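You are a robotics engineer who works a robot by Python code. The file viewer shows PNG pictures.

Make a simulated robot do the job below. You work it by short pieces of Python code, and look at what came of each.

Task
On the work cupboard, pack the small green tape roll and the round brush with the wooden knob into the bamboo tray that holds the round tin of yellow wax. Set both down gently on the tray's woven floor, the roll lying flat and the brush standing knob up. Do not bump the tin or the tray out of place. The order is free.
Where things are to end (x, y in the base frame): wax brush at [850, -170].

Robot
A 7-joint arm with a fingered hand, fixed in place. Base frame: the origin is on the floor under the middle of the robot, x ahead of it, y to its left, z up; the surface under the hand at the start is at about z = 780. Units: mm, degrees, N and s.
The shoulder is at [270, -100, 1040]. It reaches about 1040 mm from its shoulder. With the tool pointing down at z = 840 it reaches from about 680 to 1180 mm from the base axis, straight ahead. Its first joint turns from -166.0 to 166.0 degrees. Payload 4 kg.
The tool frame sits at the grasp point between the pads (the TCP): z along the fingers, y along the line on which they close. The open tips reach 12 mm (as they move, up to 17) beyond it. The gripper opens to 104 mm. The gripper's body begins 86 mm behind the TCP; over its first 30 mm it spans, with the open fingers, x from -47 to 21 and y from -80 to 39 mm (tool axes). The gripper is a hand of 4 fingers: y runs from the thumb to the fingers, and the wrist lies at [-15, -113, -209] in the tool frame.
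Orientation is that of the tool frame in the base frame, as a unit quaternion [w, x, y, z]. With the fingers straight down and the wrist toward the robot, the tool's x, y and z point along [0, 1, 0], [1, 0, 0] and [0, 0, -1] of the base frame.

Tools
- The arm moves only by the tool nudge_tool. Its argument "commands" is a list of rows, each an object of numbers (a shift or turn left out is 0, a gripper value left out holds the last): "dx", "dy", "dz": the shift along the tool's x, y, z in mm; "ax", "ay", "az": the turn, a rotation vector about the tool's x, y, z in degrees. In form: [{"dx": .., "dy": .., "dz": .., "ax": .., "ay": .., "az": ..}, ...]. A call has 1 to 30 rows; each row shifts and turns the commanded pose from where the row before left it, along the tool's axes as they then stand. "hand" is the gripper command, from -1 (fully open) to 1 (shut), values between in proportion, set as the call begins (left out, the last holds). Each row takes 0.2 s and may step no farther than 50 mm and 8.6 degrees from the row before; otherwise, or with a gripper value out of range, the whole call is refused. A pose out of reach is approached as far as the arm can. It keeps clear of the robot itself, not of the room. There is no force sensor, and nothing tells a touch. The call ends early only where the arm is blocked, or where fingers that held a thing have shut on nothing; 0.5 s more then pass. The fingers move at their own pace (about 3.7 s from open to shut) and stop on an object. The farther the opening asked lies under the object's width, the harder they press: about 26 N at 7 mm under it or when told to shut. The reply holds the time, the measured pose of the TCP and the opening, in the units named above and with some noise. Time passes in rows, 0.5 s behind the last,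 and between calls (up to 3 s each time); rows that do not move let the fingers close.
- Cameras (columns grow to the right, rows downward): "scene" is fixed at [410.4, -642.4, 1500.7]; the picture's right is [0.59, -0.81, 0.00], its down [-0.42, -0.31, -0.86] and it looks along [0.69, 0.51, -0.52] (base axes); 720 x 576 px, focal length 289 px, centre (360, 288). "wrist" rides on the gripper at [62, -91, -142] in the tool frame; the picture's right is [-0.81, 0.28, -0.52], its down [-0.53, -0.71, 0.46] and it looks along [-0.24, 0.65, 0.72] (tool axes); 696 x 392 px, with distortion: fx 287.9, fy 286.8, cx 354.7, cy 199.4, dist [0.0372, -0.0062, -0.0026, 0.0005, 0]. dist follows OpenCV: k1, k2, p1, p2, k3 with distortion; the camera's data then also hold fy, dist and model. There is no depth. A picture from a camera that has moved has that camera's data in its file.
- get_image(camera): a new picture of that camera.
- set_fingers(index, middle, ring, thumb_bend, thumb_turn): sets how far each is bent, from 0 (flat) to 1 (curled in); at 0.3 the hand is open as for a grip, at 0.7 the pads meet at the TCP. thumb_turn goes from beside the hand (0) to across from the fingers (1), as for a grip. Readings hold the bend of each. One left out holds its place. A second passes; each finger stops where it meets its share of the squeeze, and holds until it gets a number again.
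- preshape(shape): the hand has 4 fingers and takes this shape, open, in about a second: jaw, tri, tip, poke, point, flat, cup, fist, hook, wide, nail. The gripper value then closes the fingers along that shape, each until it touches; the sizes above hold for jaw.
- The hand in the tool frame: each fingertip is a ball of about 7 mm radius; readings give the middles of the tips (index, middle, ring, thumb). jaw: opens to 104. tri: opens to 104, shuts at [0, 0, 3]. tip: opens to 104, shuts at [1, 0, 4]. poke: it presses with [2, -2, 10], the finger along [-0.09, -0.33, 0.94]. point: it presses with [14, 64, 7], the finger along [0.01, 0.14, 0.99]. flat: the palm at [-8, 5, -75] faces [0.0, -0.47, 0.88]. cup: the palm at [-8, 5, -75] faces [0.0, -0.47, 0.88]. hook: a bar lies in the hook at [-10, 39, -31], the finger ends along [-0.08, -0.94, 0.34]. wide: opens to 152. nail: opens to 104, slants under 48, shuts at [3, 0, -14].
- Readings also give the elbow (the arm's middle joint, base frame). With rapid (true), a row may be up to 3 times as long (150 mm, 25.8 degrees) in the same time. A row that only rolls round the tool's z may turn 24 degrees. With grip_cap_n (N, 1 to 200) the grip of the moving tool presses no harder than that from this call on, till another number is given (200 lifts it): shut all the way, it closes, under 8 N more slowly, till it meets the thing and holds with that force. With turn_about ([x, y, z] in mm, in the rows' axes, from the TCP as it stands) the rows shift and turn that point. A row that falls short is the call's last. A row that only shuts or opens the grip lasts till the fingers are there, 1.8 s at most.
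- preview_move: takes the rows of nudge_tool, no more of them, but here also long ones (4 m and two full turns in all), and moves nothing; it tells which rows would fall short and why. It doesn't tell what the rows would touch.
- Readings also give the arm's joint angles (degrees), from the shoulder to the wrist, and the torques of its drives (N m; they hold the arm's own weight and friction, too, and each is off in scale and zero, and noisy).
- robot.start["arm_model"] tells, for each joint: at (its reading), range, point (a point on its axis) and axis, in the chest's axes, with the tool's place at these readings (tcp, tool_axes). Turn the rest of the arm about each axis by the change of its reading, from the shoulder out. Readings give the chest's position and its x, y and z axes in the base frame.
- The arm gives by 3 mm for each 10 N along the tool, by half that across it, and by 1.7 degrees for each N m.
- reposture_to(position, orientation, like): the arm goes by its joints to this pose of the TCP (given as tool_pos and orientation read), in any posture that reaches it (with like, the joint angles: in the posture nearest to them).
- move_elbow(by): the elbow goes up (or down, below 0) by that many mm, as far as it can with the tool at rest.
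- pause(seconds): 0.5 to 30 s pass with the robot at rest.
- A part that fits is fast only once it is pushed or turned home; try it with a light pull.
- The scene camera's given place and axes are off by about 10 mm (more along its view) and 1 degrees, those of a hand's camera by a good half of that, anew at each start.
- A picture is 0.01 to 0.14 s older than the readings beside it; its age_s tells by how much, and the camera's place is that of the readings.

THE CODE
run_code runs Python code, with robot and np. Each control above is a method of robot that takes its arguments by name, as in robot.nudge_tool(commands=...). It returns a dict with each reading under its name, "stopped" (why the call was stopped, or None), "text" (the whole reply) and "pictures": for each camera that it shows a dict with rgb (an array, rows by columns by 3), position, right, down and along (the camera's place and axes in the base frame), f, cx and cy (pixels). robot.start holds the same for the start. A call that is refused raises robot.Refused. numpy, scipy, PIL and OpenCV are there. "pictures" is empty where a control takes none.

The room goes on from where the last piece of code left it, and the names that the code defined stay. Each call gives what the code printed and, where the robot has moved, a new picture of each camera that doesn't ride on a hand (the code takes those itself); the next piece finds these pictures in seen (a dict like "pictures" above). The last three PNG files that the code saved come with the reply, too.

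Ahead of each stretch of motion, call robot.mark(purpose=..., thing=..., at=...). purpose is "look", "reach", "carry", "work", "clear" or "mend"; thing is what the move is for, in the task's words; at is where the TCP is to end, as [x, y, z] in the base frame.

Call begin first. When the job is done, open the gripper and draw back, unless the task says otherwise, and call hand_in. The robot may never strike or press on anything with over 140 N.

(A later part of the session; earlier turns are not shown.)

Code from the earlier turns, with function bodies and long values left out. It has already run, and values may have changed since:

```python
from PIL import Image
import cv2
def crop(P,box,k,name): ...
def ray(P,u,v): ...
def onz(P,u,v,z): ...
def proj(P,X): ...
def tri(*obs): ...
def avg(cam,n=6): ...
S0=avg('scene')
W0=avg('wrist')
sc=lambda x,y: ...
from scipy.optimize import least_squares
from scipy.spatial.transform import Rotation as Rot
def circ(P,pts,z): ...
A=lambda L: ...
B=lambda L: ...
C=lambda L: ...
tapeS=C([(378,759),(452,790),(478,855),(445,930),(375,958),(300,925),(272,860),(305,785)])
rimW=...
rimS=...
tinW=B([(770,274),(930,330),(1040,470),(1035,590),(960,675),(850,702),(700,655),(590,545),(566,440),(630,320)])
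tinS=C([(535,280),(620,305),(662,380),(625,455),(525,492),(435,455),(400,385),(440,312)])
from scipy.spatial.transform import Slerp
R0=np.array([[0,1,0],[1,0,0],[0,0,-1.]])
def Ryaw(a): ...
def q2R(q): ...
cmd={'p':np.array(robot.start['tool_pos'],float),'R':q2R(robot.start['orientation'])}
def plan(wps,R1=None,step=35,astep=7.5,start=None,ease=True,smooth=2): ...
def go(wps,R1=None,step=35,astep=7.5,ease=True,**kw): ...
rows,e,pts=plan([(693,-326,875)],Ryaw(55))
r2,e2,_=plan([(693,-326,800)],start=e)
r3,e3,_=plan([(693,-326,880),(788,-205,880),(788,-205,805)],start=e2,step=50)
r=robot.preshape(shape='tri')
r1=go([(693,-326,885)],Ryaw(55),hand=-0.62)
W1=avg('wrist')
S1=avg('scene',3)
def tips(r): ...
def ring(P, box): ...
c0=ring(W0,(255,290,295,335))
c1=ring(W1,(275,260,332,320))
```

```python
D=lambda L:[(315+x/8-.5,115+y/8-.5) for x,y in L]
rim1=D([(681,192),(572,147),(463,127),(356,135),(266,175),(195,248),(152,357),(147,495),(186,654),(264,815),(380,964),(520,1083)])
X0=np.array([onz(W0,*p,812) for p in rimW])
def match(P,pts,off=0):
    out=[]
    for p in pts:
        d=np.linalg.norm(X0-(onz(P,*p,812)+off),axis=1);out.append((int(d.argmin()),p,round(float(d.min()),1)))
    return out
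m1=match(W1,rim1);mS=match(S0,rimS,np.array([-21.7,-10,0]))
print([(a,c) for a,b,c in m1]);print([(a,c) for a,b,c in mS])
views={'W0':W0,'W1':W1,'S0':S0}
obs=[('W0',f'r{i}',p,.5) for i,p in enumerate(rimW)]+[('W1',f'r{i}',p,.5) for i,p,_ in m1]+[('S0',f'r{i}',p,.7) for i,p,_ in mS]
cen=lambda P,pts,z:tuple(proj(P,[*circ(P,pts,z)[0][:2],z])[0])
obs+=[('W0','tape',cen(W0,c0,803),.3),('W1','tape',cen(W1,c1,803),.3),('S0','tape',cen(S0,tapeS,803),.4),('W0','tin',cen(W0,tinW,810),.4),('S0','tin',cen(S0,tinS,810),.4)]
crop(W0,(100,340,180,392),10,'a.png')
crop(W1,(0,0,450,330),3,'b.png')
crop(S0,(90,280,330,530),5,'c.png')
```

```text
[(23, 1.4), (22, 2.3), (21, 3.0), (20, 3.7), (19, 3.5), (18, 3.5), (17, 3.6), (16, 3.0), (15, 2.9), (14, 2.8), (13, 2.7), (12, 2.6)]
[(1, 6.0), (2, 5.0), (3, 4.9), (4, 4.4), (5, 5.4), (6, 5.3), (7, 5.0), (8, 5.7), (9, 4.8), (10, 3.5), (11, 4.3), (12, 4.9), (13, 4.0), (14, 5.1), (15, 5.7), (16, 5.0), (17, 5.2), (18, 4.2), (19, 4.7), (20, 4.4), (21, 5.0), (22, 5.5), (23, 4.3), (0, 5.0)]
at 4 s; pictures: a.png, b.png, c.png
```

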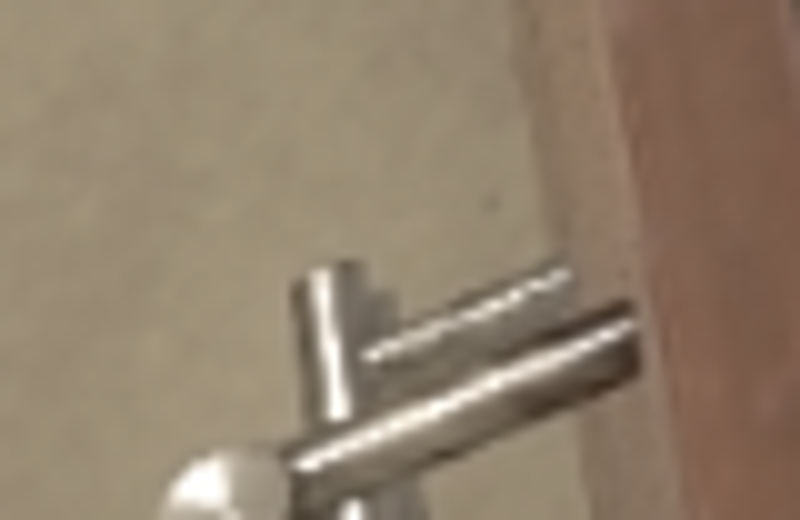

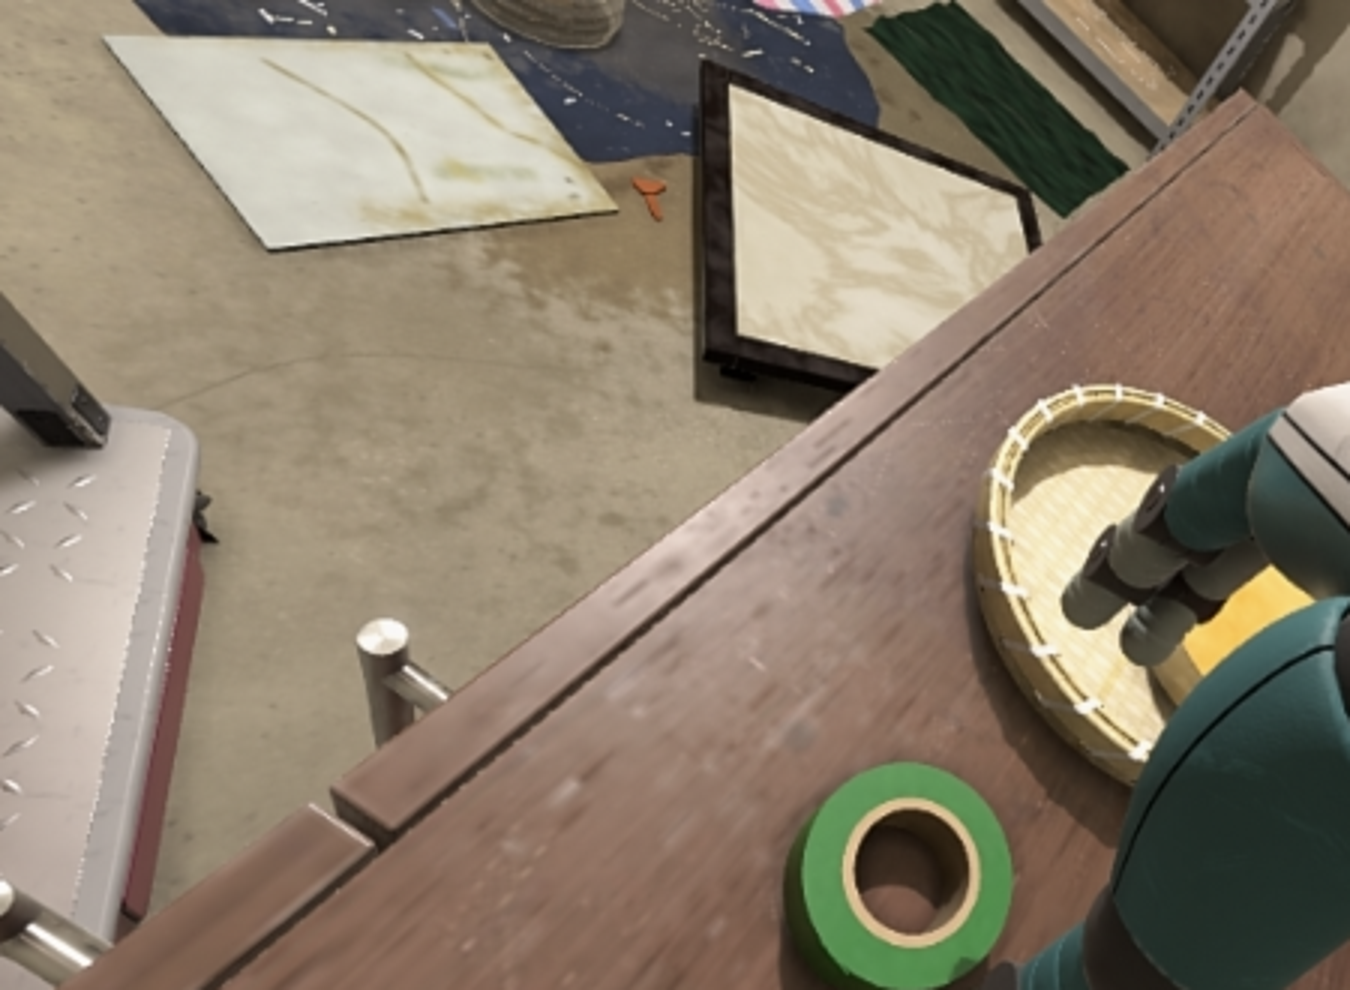

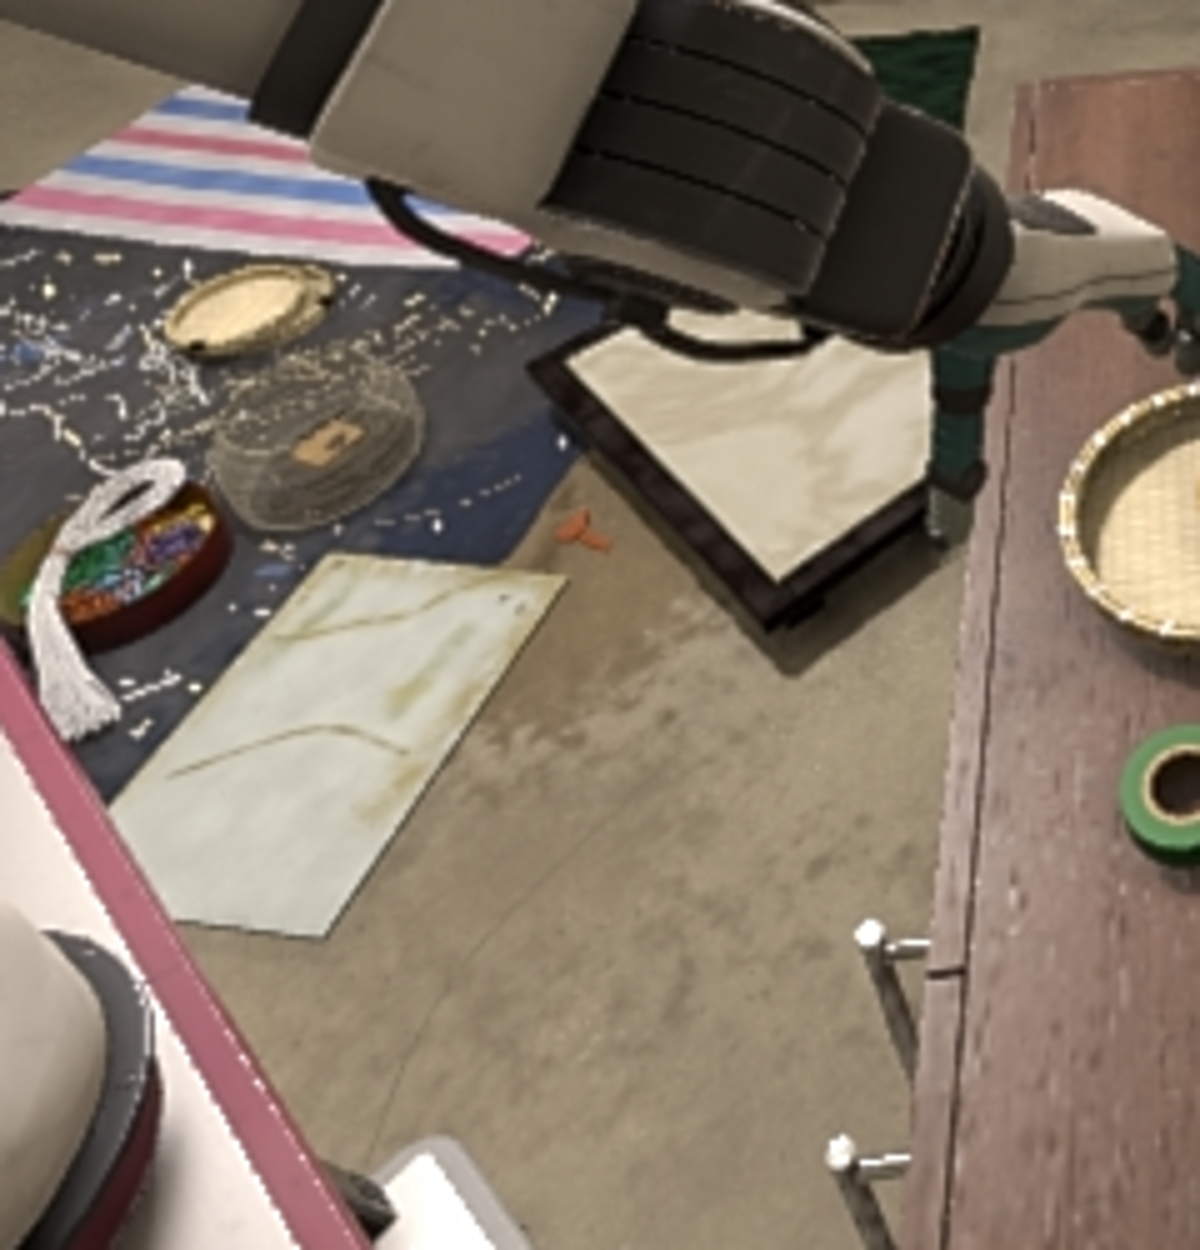

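```python
f1=lambda x,y:(x/3-.5,y/3-.5); fs=lambda x,y:(90+x/5-.5,280+y/5-.5); f2=lambda x,y:(x/2-.5,y/2-.5)
for n,a,b in [('A',(489,43),(329,552)),('B',(618,210),(568,577)),('C',(269,248),(325,935)),('M1',(729,83),(564,361)),('M2',(737,334),(778,582)),('H1',(382,636),(869,934)),('dc',(1240,90),(1017,85))]:
    obs+=[('W1',n,f1(*a),.7),('S0',n,fs(*b),.7)]
obs+=[('W0','H1',(122.3,390),1),('W0','stain',f2(460,630),1),('W1','stain',f1(797,737),1),('W0','btn',f2(702,404),.6),('S0','btn',C([(881,431)])[0],.6)]
known=[('W1',tips(r1)[0],(362.6,200.1),1.2),('W1',tips(r1)[1],(382,212.6),1.2)]
def corr(P,e,e2=None):
    M=np.array([P['right'],P['down'],P['along']]).T
    if e2 is not None: e=e+e2
    M2=M@Rot.from_rotvec(e[3:],degrees=True).as_matrix()
    Q=dict(P);Q['position']=np.array(P['position'])+M@e[:3];Q['right'],Q['down'],Q['along']=M2.T;return Q
def BA(useknown=True):
    names=sorted({o[1] for o in obs}); wv=[v for v in views if v[0]=='W']
    X=np.array([tri(*[(views[o[0]],*o[2]) for o in obs if o[1]==n])[0] for n in names])
    k=12+6*len(wv)
    G={v:(np.array([names.index(o[1]) for o in obs if o[0]==v],int),np.array([o[2] for o in obs if o[0]==v]),np.array([o[3] for o in obs if o[0]==v])) for v in views}
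    ri=[i for i,n in enumerate(names) if n[0]=='r']
    def cams(x): return {v:(corr(P,x[:6],x[12+6*wv.index(v):18+6*wv.index(v)]) if v[0]=='W' else corr(P,x[6:12])) for v,P in views.items()}
    def f(x):
        c=cams(x);X=x[k:].reshape(-1,3)
        res=[x[:3]/4,x[3:6]/.4,x[6:9]/8,x[9:12]/.7,x[12:k]/np.tile([.4]*3+[.08]*3,len(wv)),(X[ri,2]-X[ri,2].mean())/.5]
        for v,(i,p,s) in G.items(): res.append(((proj(c[v],X[i])-p)/s[:,None]).ravel())
        if useknown:
            for v,Y,p,s in known: res.append((proj(c[v],Y)[0]-p)/s)
        return np.concatenate(res)
    s=least_squares(f,np.r_[np.zeros(k),X.ravel()],loss='soft_l1')
    X=s.x[k:].reshape(-1,3)
    print('cost',s.cost.round(1),len(s.fun),'wrist',s.x[:6].round(2),'scene',s.x[6:12].round(2))
    print({n:X[i].round(1).tolist() for i,n in enumerate(names) if n[0]!='r'})
    c=X[ri].mean(0);print('rim',c.round(1),np.linalg.norm(X[ri]-c,axis=1).mean().round(1))
    return s.x[:6],s.x[6:12],cams(s.x),dict(zip(names,X))
BA(False);ew,es,cams,PT=BA(True)
E=lambda L:[(250+x/8-.5,240+y/8-.5) for x,y in L]
top1=E([(425,110),(580,168),(672,290),(702,430),(660,590),(530,703),(420,722),(300,690),(185,570),(140,400),(190,235),(300,138)])
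print('tape top',circ(cams['W1'],top1,PT['tape'][2]))
for z in (774,777,780,783): print(z,circ(cams['W1'],E([(130,310),(92,400),(90,480),(120,600),(190,690),(270,735),(350,746)]),z))
```

```text
cost 8.6 216 wrist [ 0.97 -3.38 -1.09 -0.24 -0.29  0.12] scene [-2.23 16.17 12.96 -0.32 -0.4  -0.36]
{'A': [606.1, 1084.1, 9.9], 'B': [762.4, 809.9, 10.8], 'C': [406.6, 585.8, 25.8], 'H1': [570.0, -223.5, 733.5], 'M1': [927.6, 1088.7, 79.5], 'M2': [875.5, 509.8, 120.2], 'btn': [921.3, -365.9, 802.9], 'dc': [1090.4, 241.9, 777.3], 'stain': [671.2, -278.7, 780.8], 'tape': [692.9, -325.7, 799.4], 'tin': [862.6, -249.8, 804.2]}
rim [ 833.4 -227.5  806.5] 90.8
cost 8.9 220 wrist [ 1.67 -5.19 -2.58 -0.32 -0.33  0.08] scene [-2.85 13.53 12.35 -0.38 -0.42 -0.38]
{'A': [605.1, 1090.1, 5.6], 'B': [762.3, 815.8, 5.8], 'C': [405.1, 587.9, 24.2], 'H1': [569.5, -222.8, 735.2], 'M1': [928.1, 1095.7, 74.7], 'M2': [876.5, 515.7, 114.5], 'btn': [921.1, -365.1, 804.5], 'dc': [1090.1, 242.8, 778.3], 'stain': [670.8, -278.0, 782.5], 'tape': [692.7, -325.0, 801.1], 'tin': [862.3, -249.1, 805.9]}
rim [ 833.1 -226.8  808.3] 90.7
tape top (array([ 692.9, -324.9,   31.2]), np.float64(0.3))
774 (array([ 695.2, -324.8,   31.1]), np.float64(0.2))
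777 (array([ 694. , -325.2,   30.7]), np.float64(0.2))
780 (array([ 692.7, -325.6,   30.3]), np.float64(0.2))
783 (array([ 691.5, -326. ,   30. ]), np.float64(0.2))
at 4 s; pictures: none, as the robot has not moved
```

```python
robot.mark(purpose='reach',thing='small green tape roll',at=[693,-325,796])
r2=go([(693.8,-324.3,795.5)],step=22)
W2=avg('wrist')
def overlay(P,name,circles=(),pts=(),box=(0,0,696,392),k=2):
    im=Image.fromarray(np.asarray(P['rgb']).astype('uint8')).crop(box);im=np.array(im.resize((im.width*k,im.height*k),Image.BICUBIC))
    t=np.linspace(0,2*np.pi,48,endpoint=False)
    def dot(X,col,r):
        for u,v in proj(P,X):
            if abs(u)<5000 and abs(v)<5000: cv2.circle(im,(int(round((u+.5-box[0])*k)),int(round((v+.5-box[1])*k))),r,col,-1)
    cols=[(255,0,0),(0,0,255),(255,0,255),(0,255,255),(255,128,0),(0,0,0)]
    for i,(x,y,z,r) in enumerate(circles): dot(np.c_[x+r*np.cos(t),y+r*np.sin(t),z+0*t],cols[i%6],2)
    if len(pts): dot(np.array(pts,float),(255,255,0),3)
    Image.fromarray(im).save(name)
overlay(corr(W2,ew),'a.png',[(692.8,-325,801,31.2),(692.8,-325,779,31.2)],tips(r2),box=(230,130,470,392),k=4)
```

```text
time: 5.7
tool_pos: [690.8, -324.7, 797.1]
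orientation: [0.001, 0.3, 0.954, 0.0]
width: 84.3
shape: tri
bend: [0.37, 0.38, 0.95, 0.38, 0.98]
fingertips: [[9.2, 49.5, 3.8], [-8.7, 49.2, 3.7], [-24.2, -6.8, -55.4], [-0.9, -49.8, 3.0]]
joint angles: [45.6, 40.3, 5.2, 116.5, 54.7, 42.6, -144.2]
joint torques: [-0.63, -23.14, 1.55, -4.8, 0.39, 0.65, -0.03]
elbow: [485.1, -313.8, 1335.9]
joints allow a turn about the tool's z of: [360.0, -160.0]
chest position: [271.9, -1.5, 1037.4]
chest axes: [[1.0, 0.0, -0.0017], [0.0, 1.0, 0.0017], [0.0017, -0.0017, 1.0]]
at 6 s; pictures: scene, a.png
```

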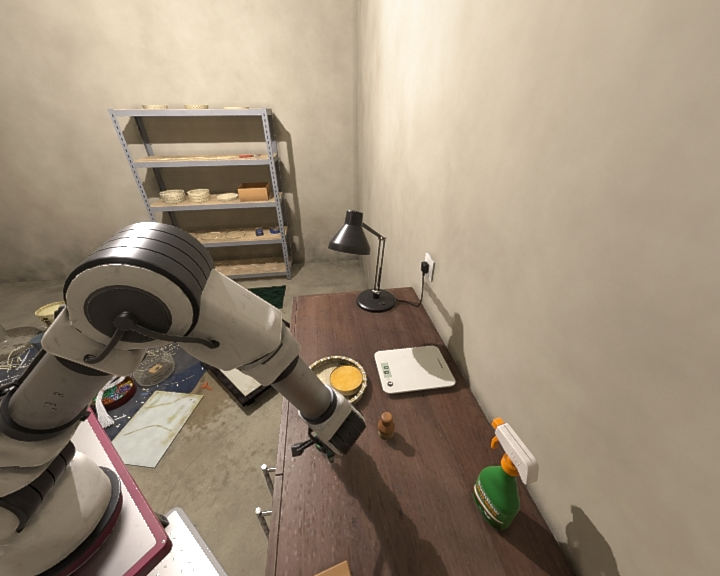

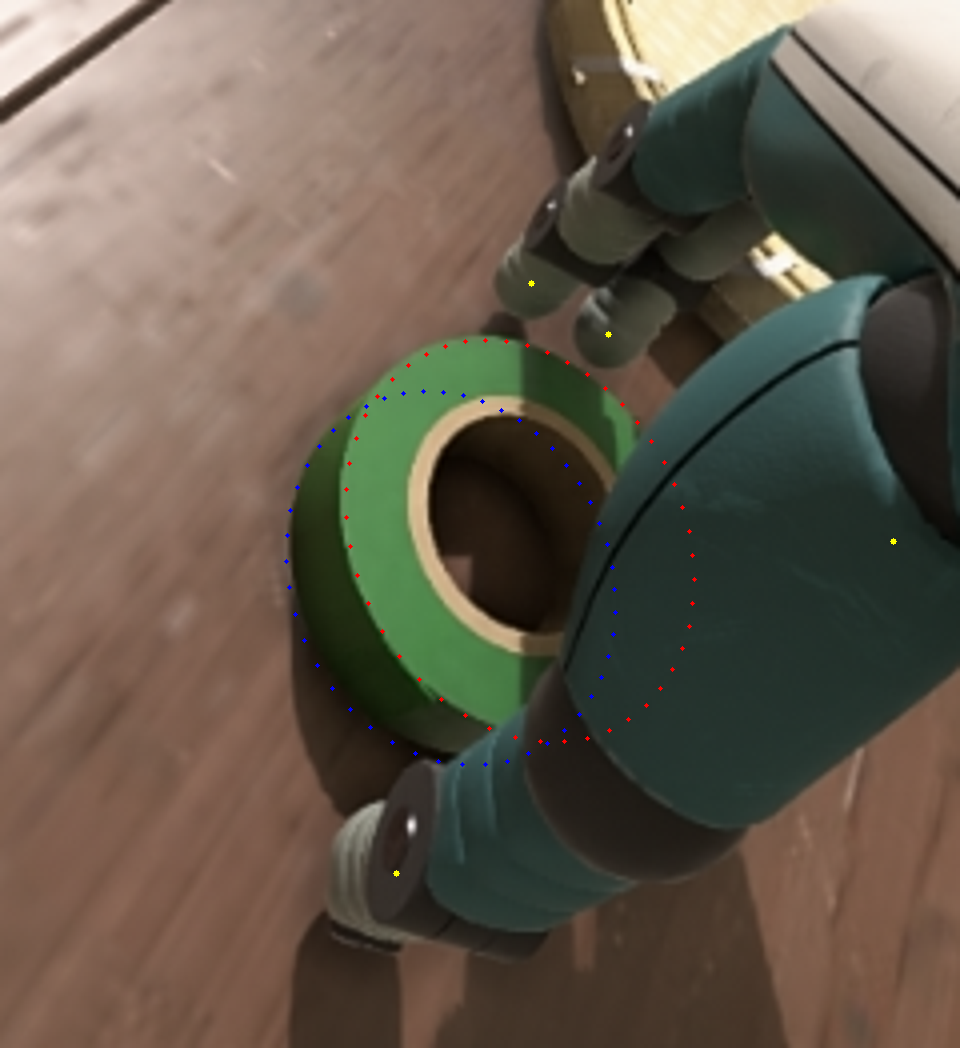

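```python
robot.mark(purpose='reach',thing='small green tape roll',at=[692,-324,795])
rows,end,_=plan([cmd['p']+[1.3,0.2,-2]])
r3=robot.nudge_tool(commands=rows+[{'dx':0}]*4,hand=1,grip_cap_n=10);cmd.update(end);print(r3['text'])
W3=avg('wrist')
overlay(corr(W3,ew),'a.png',[(692.8,-325,801,31.2),(692.8,-325,779,31.2)],tips(r3),box=(230,130,470,392),k=4)
```

```text
time: 7.1
tool_pos: [692.7, -324.7, 794.7]
orientation: [0.001, 0.3, 0.954, 0.0]
width: 59.6
shape: tri
bend: [0.47, 0.48, 0.95, 0.47, 0.99]
fingertips: [[7.8, 37.2, 4.0], [-8.2, 35.8, 4.2], [-24.2, -6.8, -55.4], [-0.7, -37.9, 3.3]]
joint angles: [45.5, 40.6, 5.2, 116.2, 54.7, 42.5, -144.1]
joint torques: [-0.87, -23.01, 1.26, -4.79, 0.29, 0.7, 0.03]
elbow: [485.3, -315.6, 1339.1]
joints allow a turn about the tool's z of: [360.0, -160.0]
chest position: [271.9, -1.5, 1037.4]
chest axes: [[1.0, 0.0, -0.0017], [0.0, 1.0, 0.0017], [0.0017, -0.0017, 1.0]]
at 7 s; pictures: scene, a.png
```

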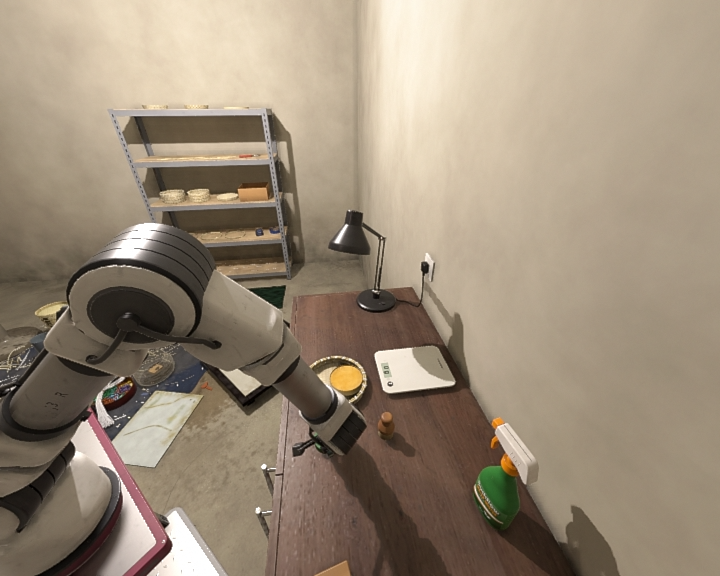

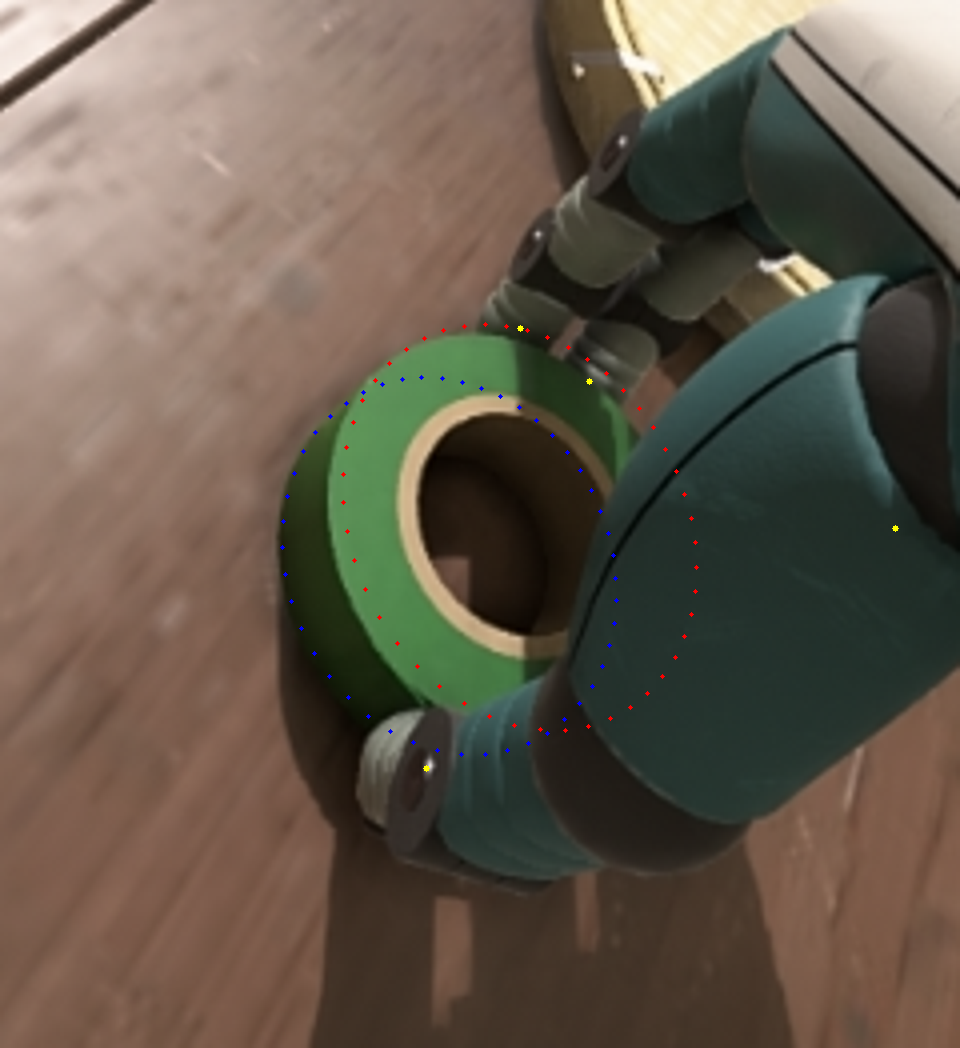

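```python
robot.mark(purpose='carry',thing='small green tape roll',at=[791,-202,799])
r4=go([(695,-324,862),(790,-203,868),(791.5,-202,835)],Ryaw(57),step=28)
W4=avg('wrist');S4=avg('scene',3)
tp=np.array(r4['tool_pos'])
overlay(corr(W4,ew),'a.png',[(833.1,-226.8,808.3,90.7),(862.3,-249.1,806,48.8),(tp[0],tp[1],tp[2]+6,31.2)],tips(r4),box=(200,100,500,392),k=4)
crop(W4,(200,100,500,392),4,'b.png')
crop(W4,(0,0,696,392),2,'c.png')
```

```text
time: 9.7
tool_pos: [790.4, -202.6, 835.7]
orientation: [0.001, 0.283, 0.959, 0.001]
width: 53.1
shape: tri
bend: [0.5, 0.5, 1.0, 0.49, 1.0]
fingertips: [[9.1, 32.9, 4.1], [-9.5, 33.7, 3.8], [-25.0, -4.9, -65.2], [0.7, -35.8, 2.7]]
joint angles: [31.0, 37.7, 9.6, 112.5, 56.4, 37.8, -129.0]
joint torques: [-0.58, -23.93, 2.17, -5.98, 0.53, 0.57, 0.01]
elbow: [524.3, -244.1, 1349.6]
joints allow a turn about the tool's z of: [30.0, -160.0]
chest position: [272.0, -1.1, 1037.3]
chest axes: [[1.0, 0.0001, -0.0019], [-0.0001, 1.0, 0.0014], [0.0019, -0.0014, 1.0]]
at 10 s; pictures: scene, a.png, b.png, c.png
```

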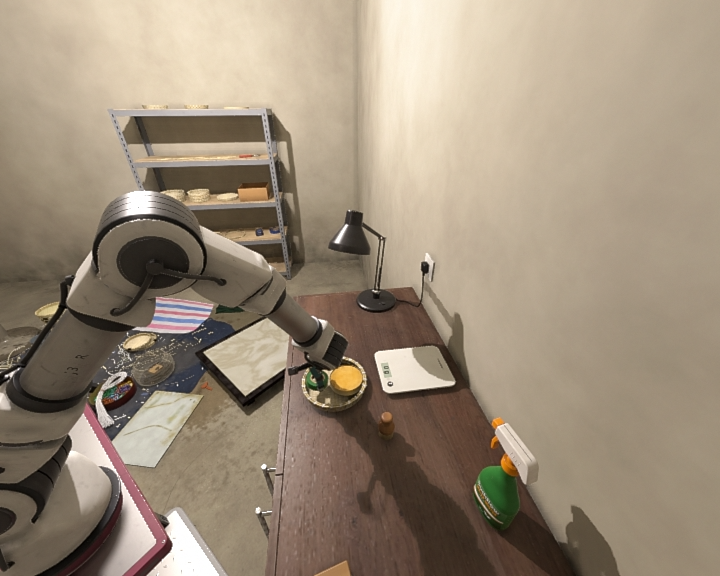

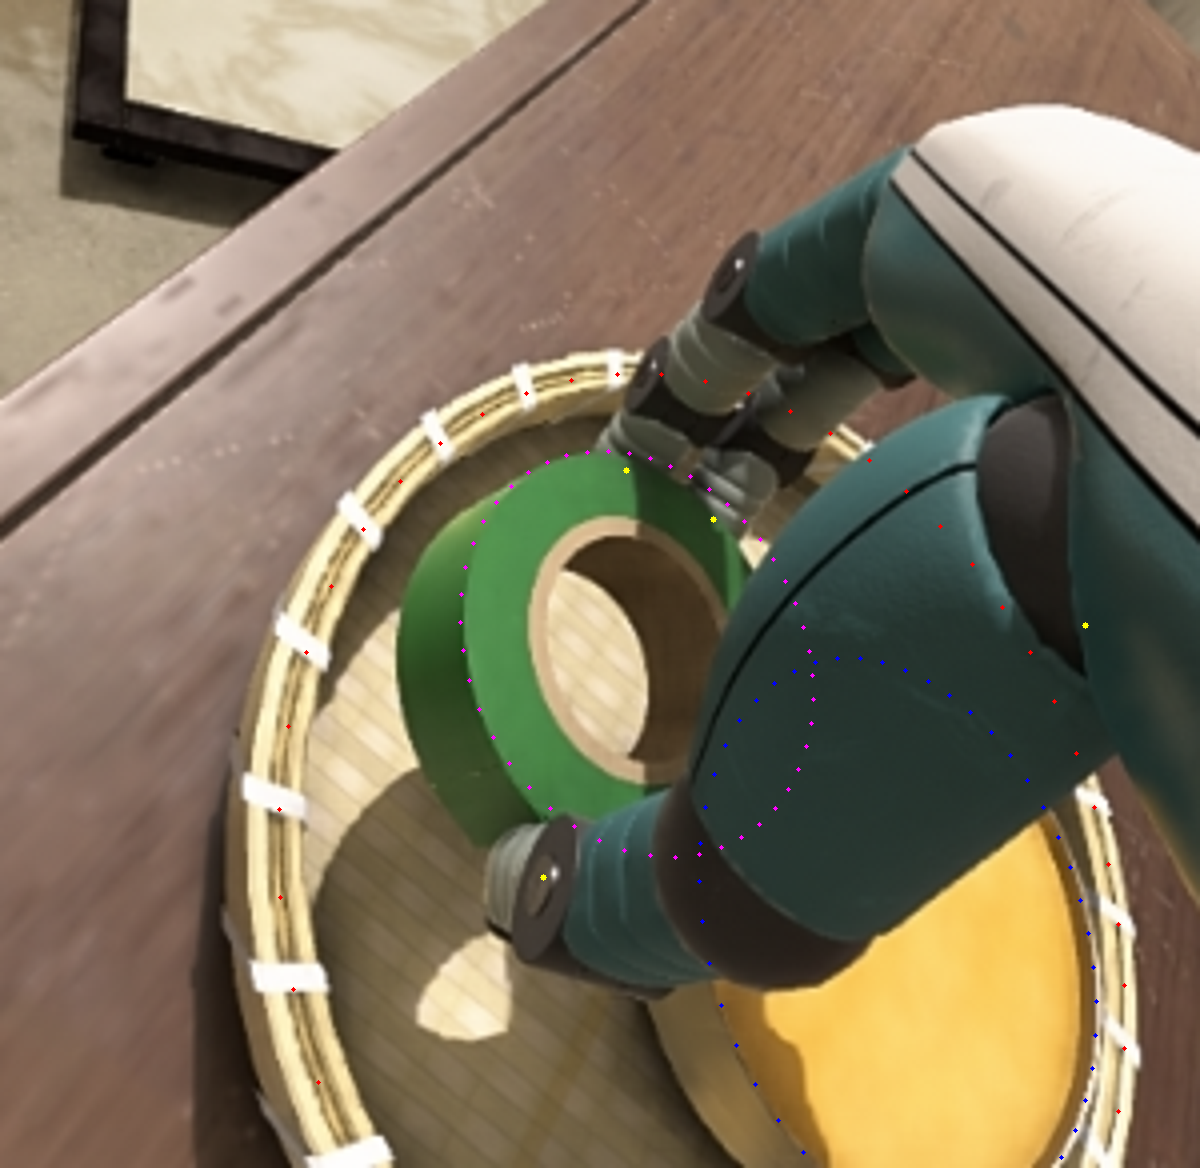

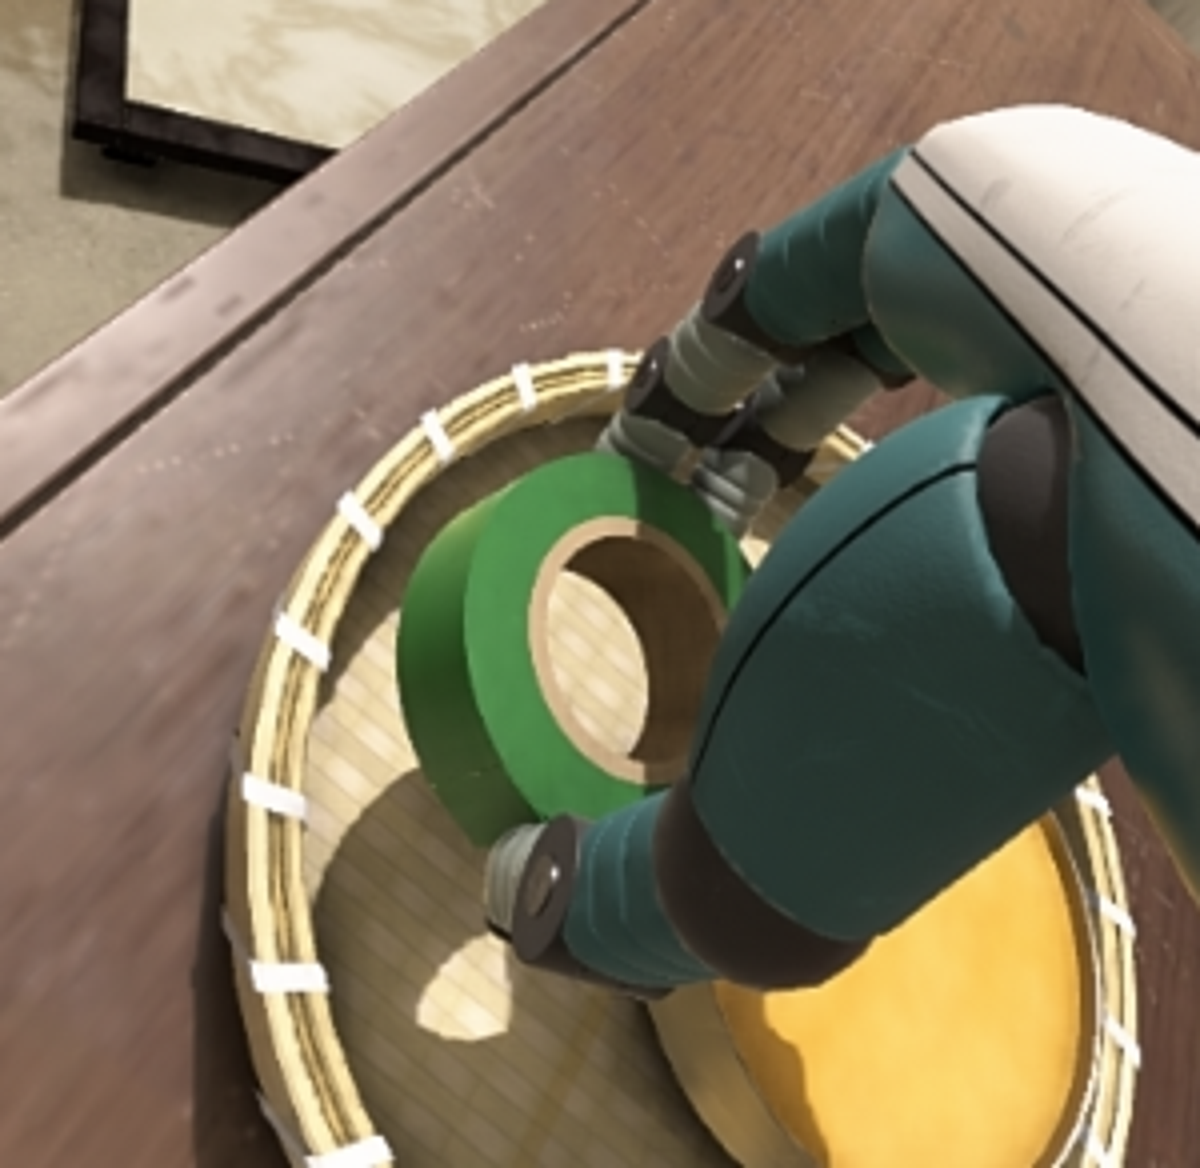

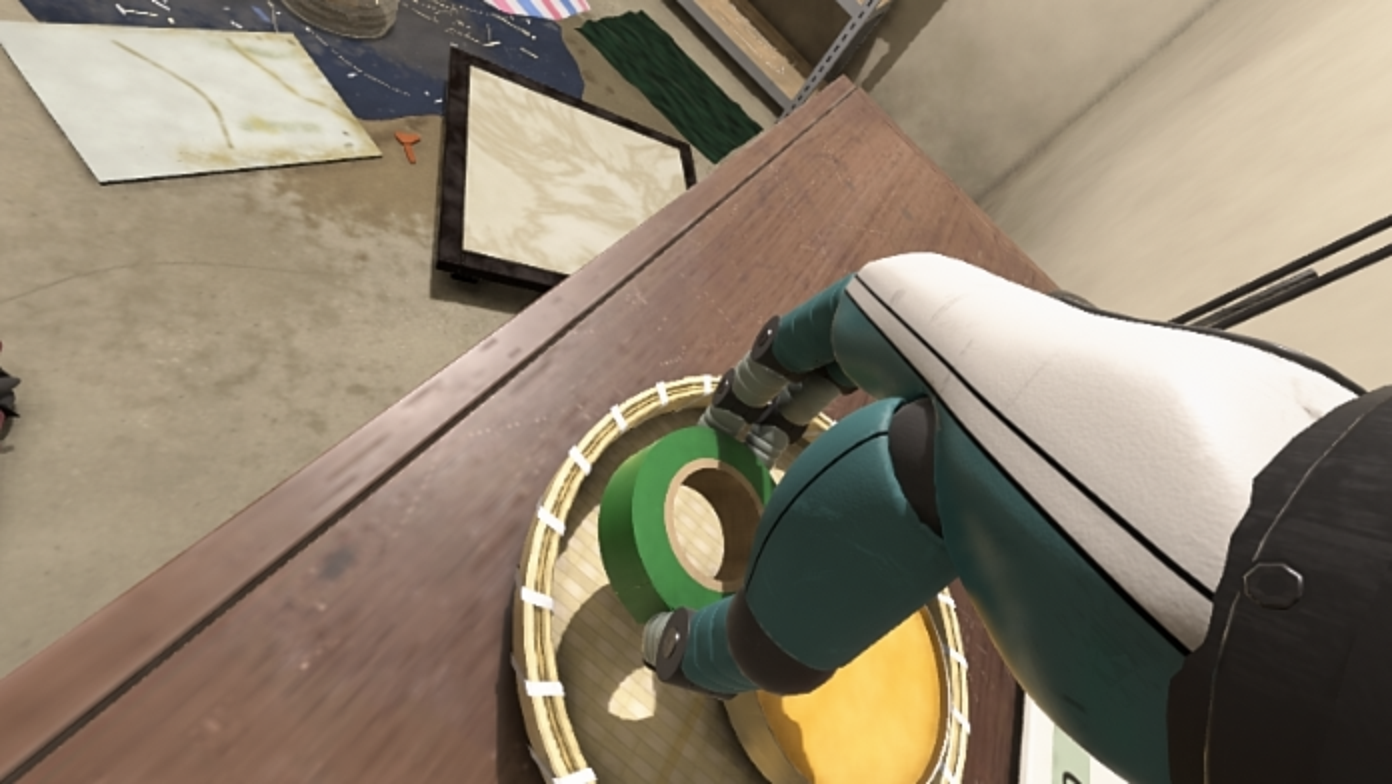

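```python
F=lambda L:[(200+x/4-.5,100+y/4-.5) for x,y in L]
rim4=F([(615,369),(524,386),(437,435),(360,520),(302,641),(275,796),(289,977),(1091,803),(1116,917),(1121,1042)])
X0=np.array([PT[f'r{i}'] for i in range(24)])
C4=corr(W4,ew)
m4=[(int(np.linalg.norm(X0-onz(C4,*p,808.3),axis=1).argmin()),p) for p in rim4];print([a for a,b in m4])
views['W4']=W4
obs+=[('W4',f'r{i}',p,.5) for i,p in m4]+[('W4','M2',F([(127,99)])[0],.6),('W4','M1',f2(470,66),.7),('W4','B',f2(382,155),.7),('W4','C',f2(101,182),.7),('W4','A',f2(293,34),.7),('W4','dc',f2(842,75),.7)]
ew,es,cams,PT=BA(True)
C4=cams['W4']
zt=PT['tape'][2];zr=np.mean([PT[f'r{i}'][2] for i in range(24)])
print('tape top',circ(cams['W1'],top1,zt),'inner',circ(cams['W1'],E([(430,238),(540,290),(585,410),(545,525),(440,574),(325,520),(279,400),(325,280)]),zt))
print('rim inner',circ(C4,F([(570,397),(480,435),(410,497),(345,600),(310,730),(310,880),(345,1060)]),zr)[0], [np.linalg.norm(onz(C4,*p,zr)[:2]-np.mean([PT[f'r{i}'][:2] for i in range(24)],0)).round(1) for p in F([(410,497),(345,600),(310,730),(310,880),(345,1060),(328,982),(306,808)])])
print('tin',circ(cams['W0'],tinW,PT['tin'][2]))
tb0=B([(548,500),(570,580),(630,660),(720,722),(810,748),(880,740)])
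tb4=F([(648,1005),(670,1060),(705,1115),(745,1160)])
for z in (780,782,784,786): print(z,circ(cams['W0'],tb0,z),[np.linalg.norm(onz(cams['W0'],*p,z)[:2]-PT['tin'][:2]).round(1) for p in tb0],[np.linalg.norm(onz(C4,*p,z)[:2]-PT['tin'][:2]).round(1) for p in tb4])
crop(W4,(290,200,400,320),9,'a.png');crop(W3,(290,200,400,320),9,'b.png')
```

```text
[21, 20, 19, 18, 17, 16, 15, 4, 5, 6]
cost 12.1 258 wrist [ 2.27 -4.3  -3.1  -0.09 -0.51 -0.06] scene [ 2.07 12.19 10.22 -0.38 -0.79 -0.44]
{'A': [597.5, 1119.9, -15.0], 'B': [758.4, 836.9, -10.5], 'C': [396.6, 609.1, 2.0], 'H1': [568.8, -223.0, 734.4], 'M1': [926.8, 1127.6, 54.6], 'M2': [888.6, 566.3, 62.8], 'btn': [922.9, -363.9, 803.4], 'dc': [1089.0, 247.2, 778.3], 'stain': [671.0, -277.8, 781.3], 'tape': [693.2, -324.9, 799.9], 'tin': [863.0, -247.7, 805.1]}
rim [ 833.5 -225.5  807.6] 91.1
tape top (array([ 693.5, -324.9,   31.4]), np.float64(0.3)) inner (array([ 693.2, -325.1,   17.2]), np.float64(0.2))
rim inner [ 832.  -225.1   85.5] [np.float64(86.8), np.float64(87.2), np.float64(87.1), np.float64(86.5), np.float64(87.1), np.float64(86.3), np.float64(86.8)]
tin (array([ 863.1, -247.7,   49.4]), np.float64(0.6))
780 (array([ 869.8, -250. ,   52.4]), np.float64(0.7)) [np.float64(47.3), np.float64(45.7), np.float64(44.9), np.float64(46.2), np.float64(48.5), np.float64(49.2)] [np.float64(47.0), np.float64(47.1), np.float64(47.0), np.float64(47.6)]
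782 (array([ 868.4, -250. ,   52.2]), np.float64(0.7)) [np.float64(47.7), np.float64(46.5), np.float64(46.0), np.float64(47.3), np.float64(49.3), np.float64(49.7)] [np.float64(48.3), np.float64(48.2), np.float64(48.0), np.float64(48.3)]
784 (array([ 867.1, -249.9,   51.9]), np.float64(0.7)) [np.float64(48.2), np.float64(47.3), np.float64(47.1), np.float64(48.4), np.float64(50.2), np.float64(50.3)] [np.float64(49.5), np.float64(49.3), np.float64(48.9), np.float64(49.0)]
786 (array([ 865.7, -249.9,   51.7]), np.float64(0.7)) [np.float64(48.6), np.float64(48.2), np.float64(48.1), np.float64(49.4), np.float64(51.1), np.float64(50.9)] [np.float64(50.7), np.float64(50.5), np.float64(49.9), np.float64(49.7)]
at 10 s; pictures: a.png, b.png
```

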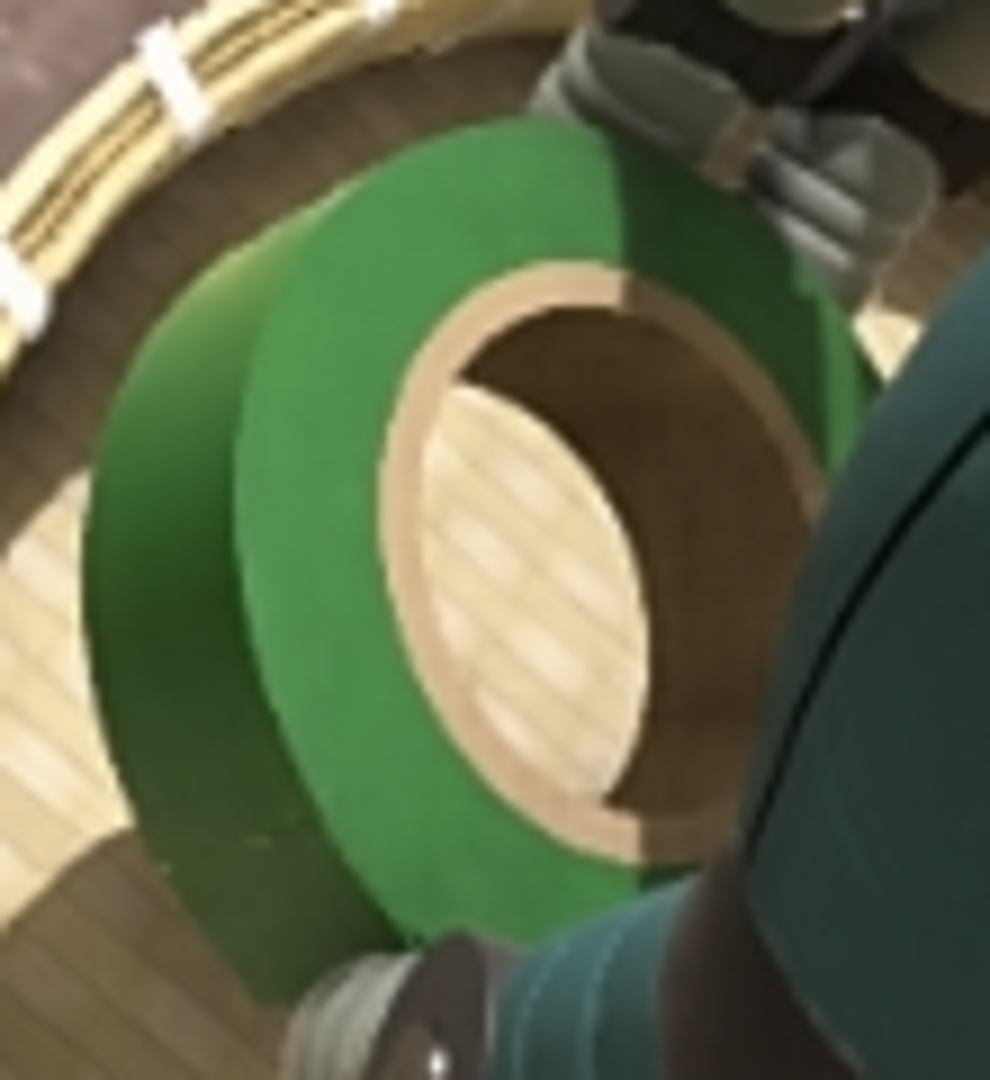

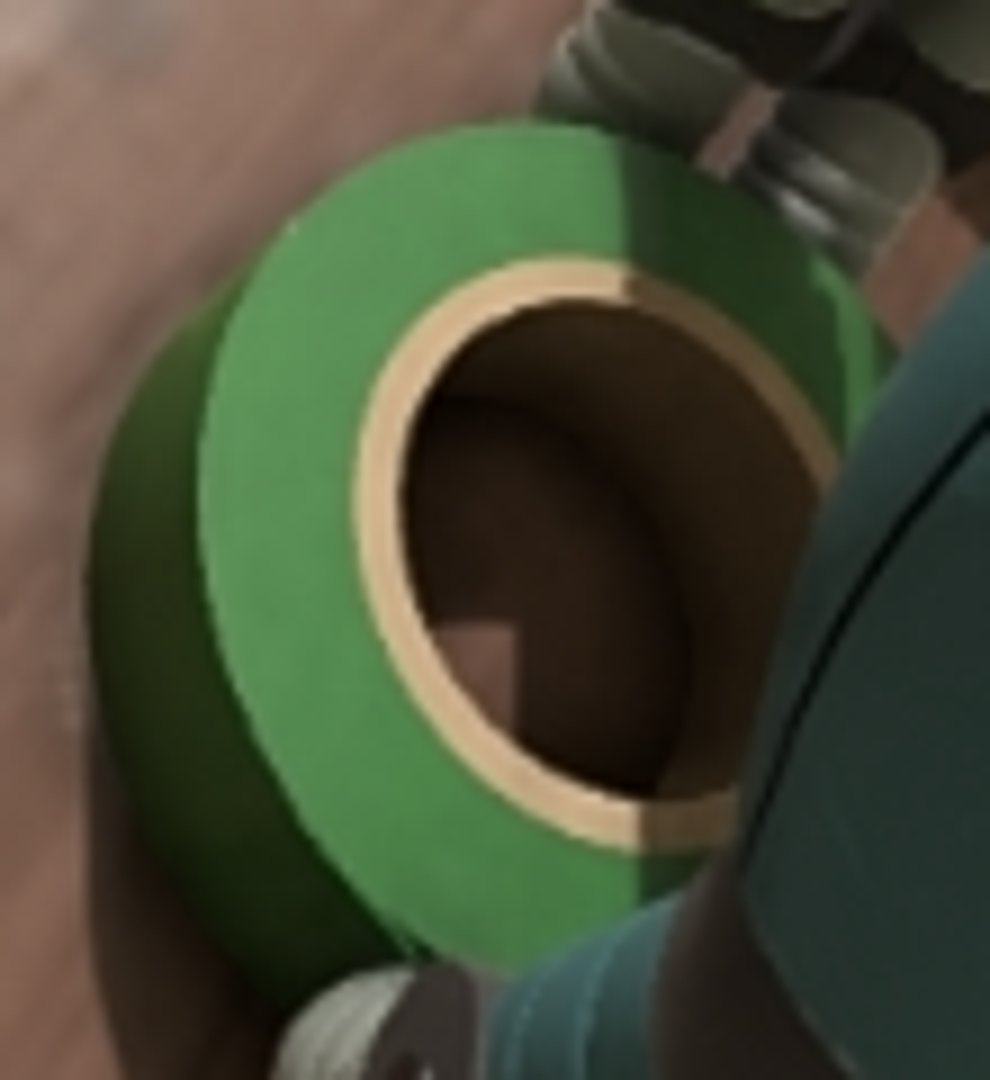

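```python
G=lambda L:[(290+x/9-.5,200+y/9-.5) for x,y in L]
def fitrings(P,rings,x0,H=None):
    def f(x):
        n=np.array([x[3],x[4],1.]);n/=np.linalg.norm(n);res=[]
        for pts,r,b in rings:
            c=x[:3]-n*b*(H or x[5])
            for p in pts:
                o,d=ray(P,*p);X=o+d*((c-o)@n)/(d@n);res.append(np.linalg.norm(X-c)-r)
        return np.r_[res,(x[5]-21)*.01]
    s=least_squares(f,[*x0,0,0,21]);print(s.x.round(3),'rms',np.sqrt(np.mean(s.fun**2)).round(2));return s.x
print(circ(cams['W1'],E([(430,205),(560,265),(615,410),(565,550),(435,608),(300,545),(246,400),(305,255)]),zt))
t3=fitrings(corr(W3,ew),[(G([(520,119),(400,147),(295,230),(225,340),(198,480),(225,660),(300,815),(385,915),(490,970),(700,168),(820,255),(885,345)]),31.4,0),
 (G([(570,256),(450,295),(375,385),(352,500),(385,650),(480,780),(570,835),(660,853),(750,345),(820,435)]),20.5,0),
 (G([(170,345),(110,440),(86,580),(110,740),(170,875),(260,990)]),31.4,1),(G([(470,398),(570,430),(660,540),(692,650),(675,760)]),17.2,1)],[692,-324,800])
t4=fitrings(C4,[(G([(530,115),(430,138),(330,215),(260,335),(234,480),(255,660),(320,820),(400,935),(720,185),(830,295),(880,380)]),31.4,0),
 (G([(570,260),(470,295),(400,385),(378,500),(405,650),(490,785),(570,845),(660,866),(760,360),(820,465)]),20.5,0),
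 (G([(190,290),(120,385),(85,490),(81,600),(115,780),(180,910),(255,1000)]),31.4,1),(G([(470,386),(550,430),(620,530),(650,650),(635,760)]),17.2,1)],[790,-202,841],H=t3[5])
for t,r in((t3,r3),(t4,r4)):
    R=q2R(r['orientation']);n=np.array([t[3],t[4],1]);n/=np.linalg.norm(n)
    print('top in tool',(R.T@(t[:3]-r['tool_pos'])).round(1),'n',(R.T@n).round(3),'bottom',(t[:3]-n*t3[5]).round(1),np.degrees(np.arccos(n[2])))
```

```text
(array([ 693.4, -324.9,   20.7]), np.float64(0.1))
[ 6.91908e+02 -3.25869e+02  7.98183e+02  6.00000e-03  8.00000e-03
  1.83620e+01] rms 0.3
[ 7.88896e+02 -2.04124e+02  8.41097e+02  1.31000e-01 -6.80000e-02
  2.10000e+01] rms 0.25
top in tool [-0.  -1.4 -3.5] n [-0.002  0.011 -1.   ] bottom [ 691.8 -326.   779.8] 0.5688877597163396
top in tool [ 0.4 -2.1 -5.4] n [-0.147  0.017 -0.989] bottom [ 786.5 -202.9  822.9] 8.409270470521056
at 10 s; pictures: none, as the robot has not moved
```

```python
TC=np.array([833.5,-225.5]);TIN=np.array([863,-247.7])
for z in (781,783,785):
  print(z,[np.linalg.norm(onz(cams['W0'],*p,z)[:2]-TC).round(1) for p in B([(400,199),(520,184),(640,192),(300,228)])],[np.linalg.norm(onz(cams['W1'],*p,z)[:2]-TC).round(1) for p in D([(390,202),(485,207),(580,238),(660,282)])],[np.linalg.norm(onz(C4,*p,z)[:2]-TC).round(1) for p in G([(450,50),(550,33)])])
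n=np.array([t4[3],t4[4],1]);n/=np.linalg.norm(n)
ax=np.cross(n,[0,0,1]);Lv=Rot.from_rotvec(ax/np.linalg.norm(ax)*np.radians(8)).as_matrix()
mid=t4[:3]-n*9.5-np.array(r4['tool_pos']);off=Lv@mid
goal=TC+49.5*np.array([np.cos(np.radians(151)),np.sin(np.radians(151))])
tcp=np.r_[goal,783+9.5]-off
print(goal,np.linalg.norm(goal-TIN)-49.4-31.4,off,tcp,cmd['p']-r4['tool_pos'])
Rp=Lv@cmd['R']
for f in ([9,43,4],[-9,43,4],[0,-43,3],[9,47,-12],[0,-45,-12]):
    X=tcp+Rp@f;print(X.round(1),np.linalg.norm(X[:2]-TC).round(1),np.linalg.norm(X[:2]-TIN).round(1))
```

```text
781 [np.float64(93.5), np.float64(94.8), np.float64(97.0), np.float64(94.0)] [np.float64(95.8), np.float64(99.6), np.float64(101.9), np.float64(102.9)] [np.float64(91.3), np.float64(93.4)]
783 [np.float64(92.4), np.float64(93.4), np.float64(95.4), np.float64(93.1)] [np.float64(94.2), np.float64(97.4), np.float64(99.4), np.float64(100.2)] [np.float64(90.4), np.float64(92.3)]
785 [np.float64(91.3), np.float64(92.0), np.float64(93.8), np.float64(92.2)] [np.float64(92.5), np.float64(95.3), np.float64(96.9), np.float64(97.4)] [np.float64(89.5), np.float64(91.2)]
[ 790.2063245 -201.5019238] 5.41590014653913 [-2.22638273 -1.15167254 -4.24375438] [ 792.43270723 -200.35025126  796.74375438] [ 1.1  0.6 -0.7]
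[ 808.8 -159.7  792.1] 70.3 103.4
[ 823.8 -169.4  794.6] 57.0 87.6
[ 769.4 -236.6  793.2] 65.0 94.2
[ 809.  -155.3  808. ] 74.4 107.0
[ 766.5 -237.3  808. ] 68.1 97.1
at 10 s; pictures: none, as the robot has not moved
```

```python
si=B([(222,700),(218,590),(240,470),(290,385),(380,315),(480,275),(600,257),(720,265)])
so=B([(370,1020),(520,1085),(700,1105),(880,1080),(1020,1000),(1110,890),(1145,760),(1140,650)])
print('outer',circ(cams['W0'],so,779.5))
for z in (781,783,786,790): print(z,circ(cams['W0'],si,z))
def ortho(P,z,x0=735,x1=935,y0=-325,y1=-125,k=3):
    xs=np.arange(x1,x0,-1/k);ys=np.arange(y1,y0,-1/k)
    Y,X=np.meshgrid(ys,xs);uv=proj(P,np.c_[X.ravel(),Y.ravel(),np.full(X.size,z)]).reshape(*X.shape,2).astype('float32')
    return cv2.remap(np.asarray(P['rgb']).astype('uint8'),uv[...,0],uv[...,1],cv2.INTER_CUBIC)
Image.fromarray(np.hstack([ortho(cams[v],783) for v in ('W0','W1','W4')])).save('a.png')
# yellow strip in the weave
l0=B([(520,275),(550,390),(668,720),(718,925)]);l4=F([(590,1030),(530,1160)]);l1=D([(465,855),(420,925)])
for z in (779,781,783,785,787,790):
    a=np.array([onz(cams['W0'],*p,z)[:2] for p in l0]);d=a[-1]-a[0];d/=np.linalg.norm(d);nn=np.array([-d[1],d[0]])
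    print(z,[((onz(C4,*p,z)[:2]-a.mean(0))@nn).round(1) for p in l4],[((onz(cams['W1'],*p,z)[:2]-a.mean(0))@nn).round(1) for p in l1])
```

```text
outer (array([ 834.7, -242.9,  100.6]), np.float64(1.4))
781 (array([ 834.7, -245.9,   89.8]), np.float64(0.9))
783 (array([ 833.5, -245.9,   89.3]), np.float64(0.9))
786 (array([ 831.7, -245.9,   88.7]), np.float64(0.9))
790 (array([ 829.4, -245.8,   87.8]), np.float64(0.9))
779 [np.float64(1.3), np.float64(1.9)] [np.float64(0.1), np.float64(-0.3)]
781 [np.float64(1.1), np.float64(1.7)] [np.float64(0.3), np.float64(-0.1)]
783 [np.float64(1.0), np.float64(1.6)] [np.float64(0.5), np.float64(0.1)]
785 [np.float64(0.9), np.float64(1.5)] [np.float64(0.7), np.float64(0.3)]
787 [np.float64(0.8), np.float64(1.4)] [np.float64(0.9), np.float64(0.5)]
790 [np.float64(0.6), np.float64(1.2)] [np.float64(1.2), np.float64(0.8)]
at 10 s; pictures: a.png
```

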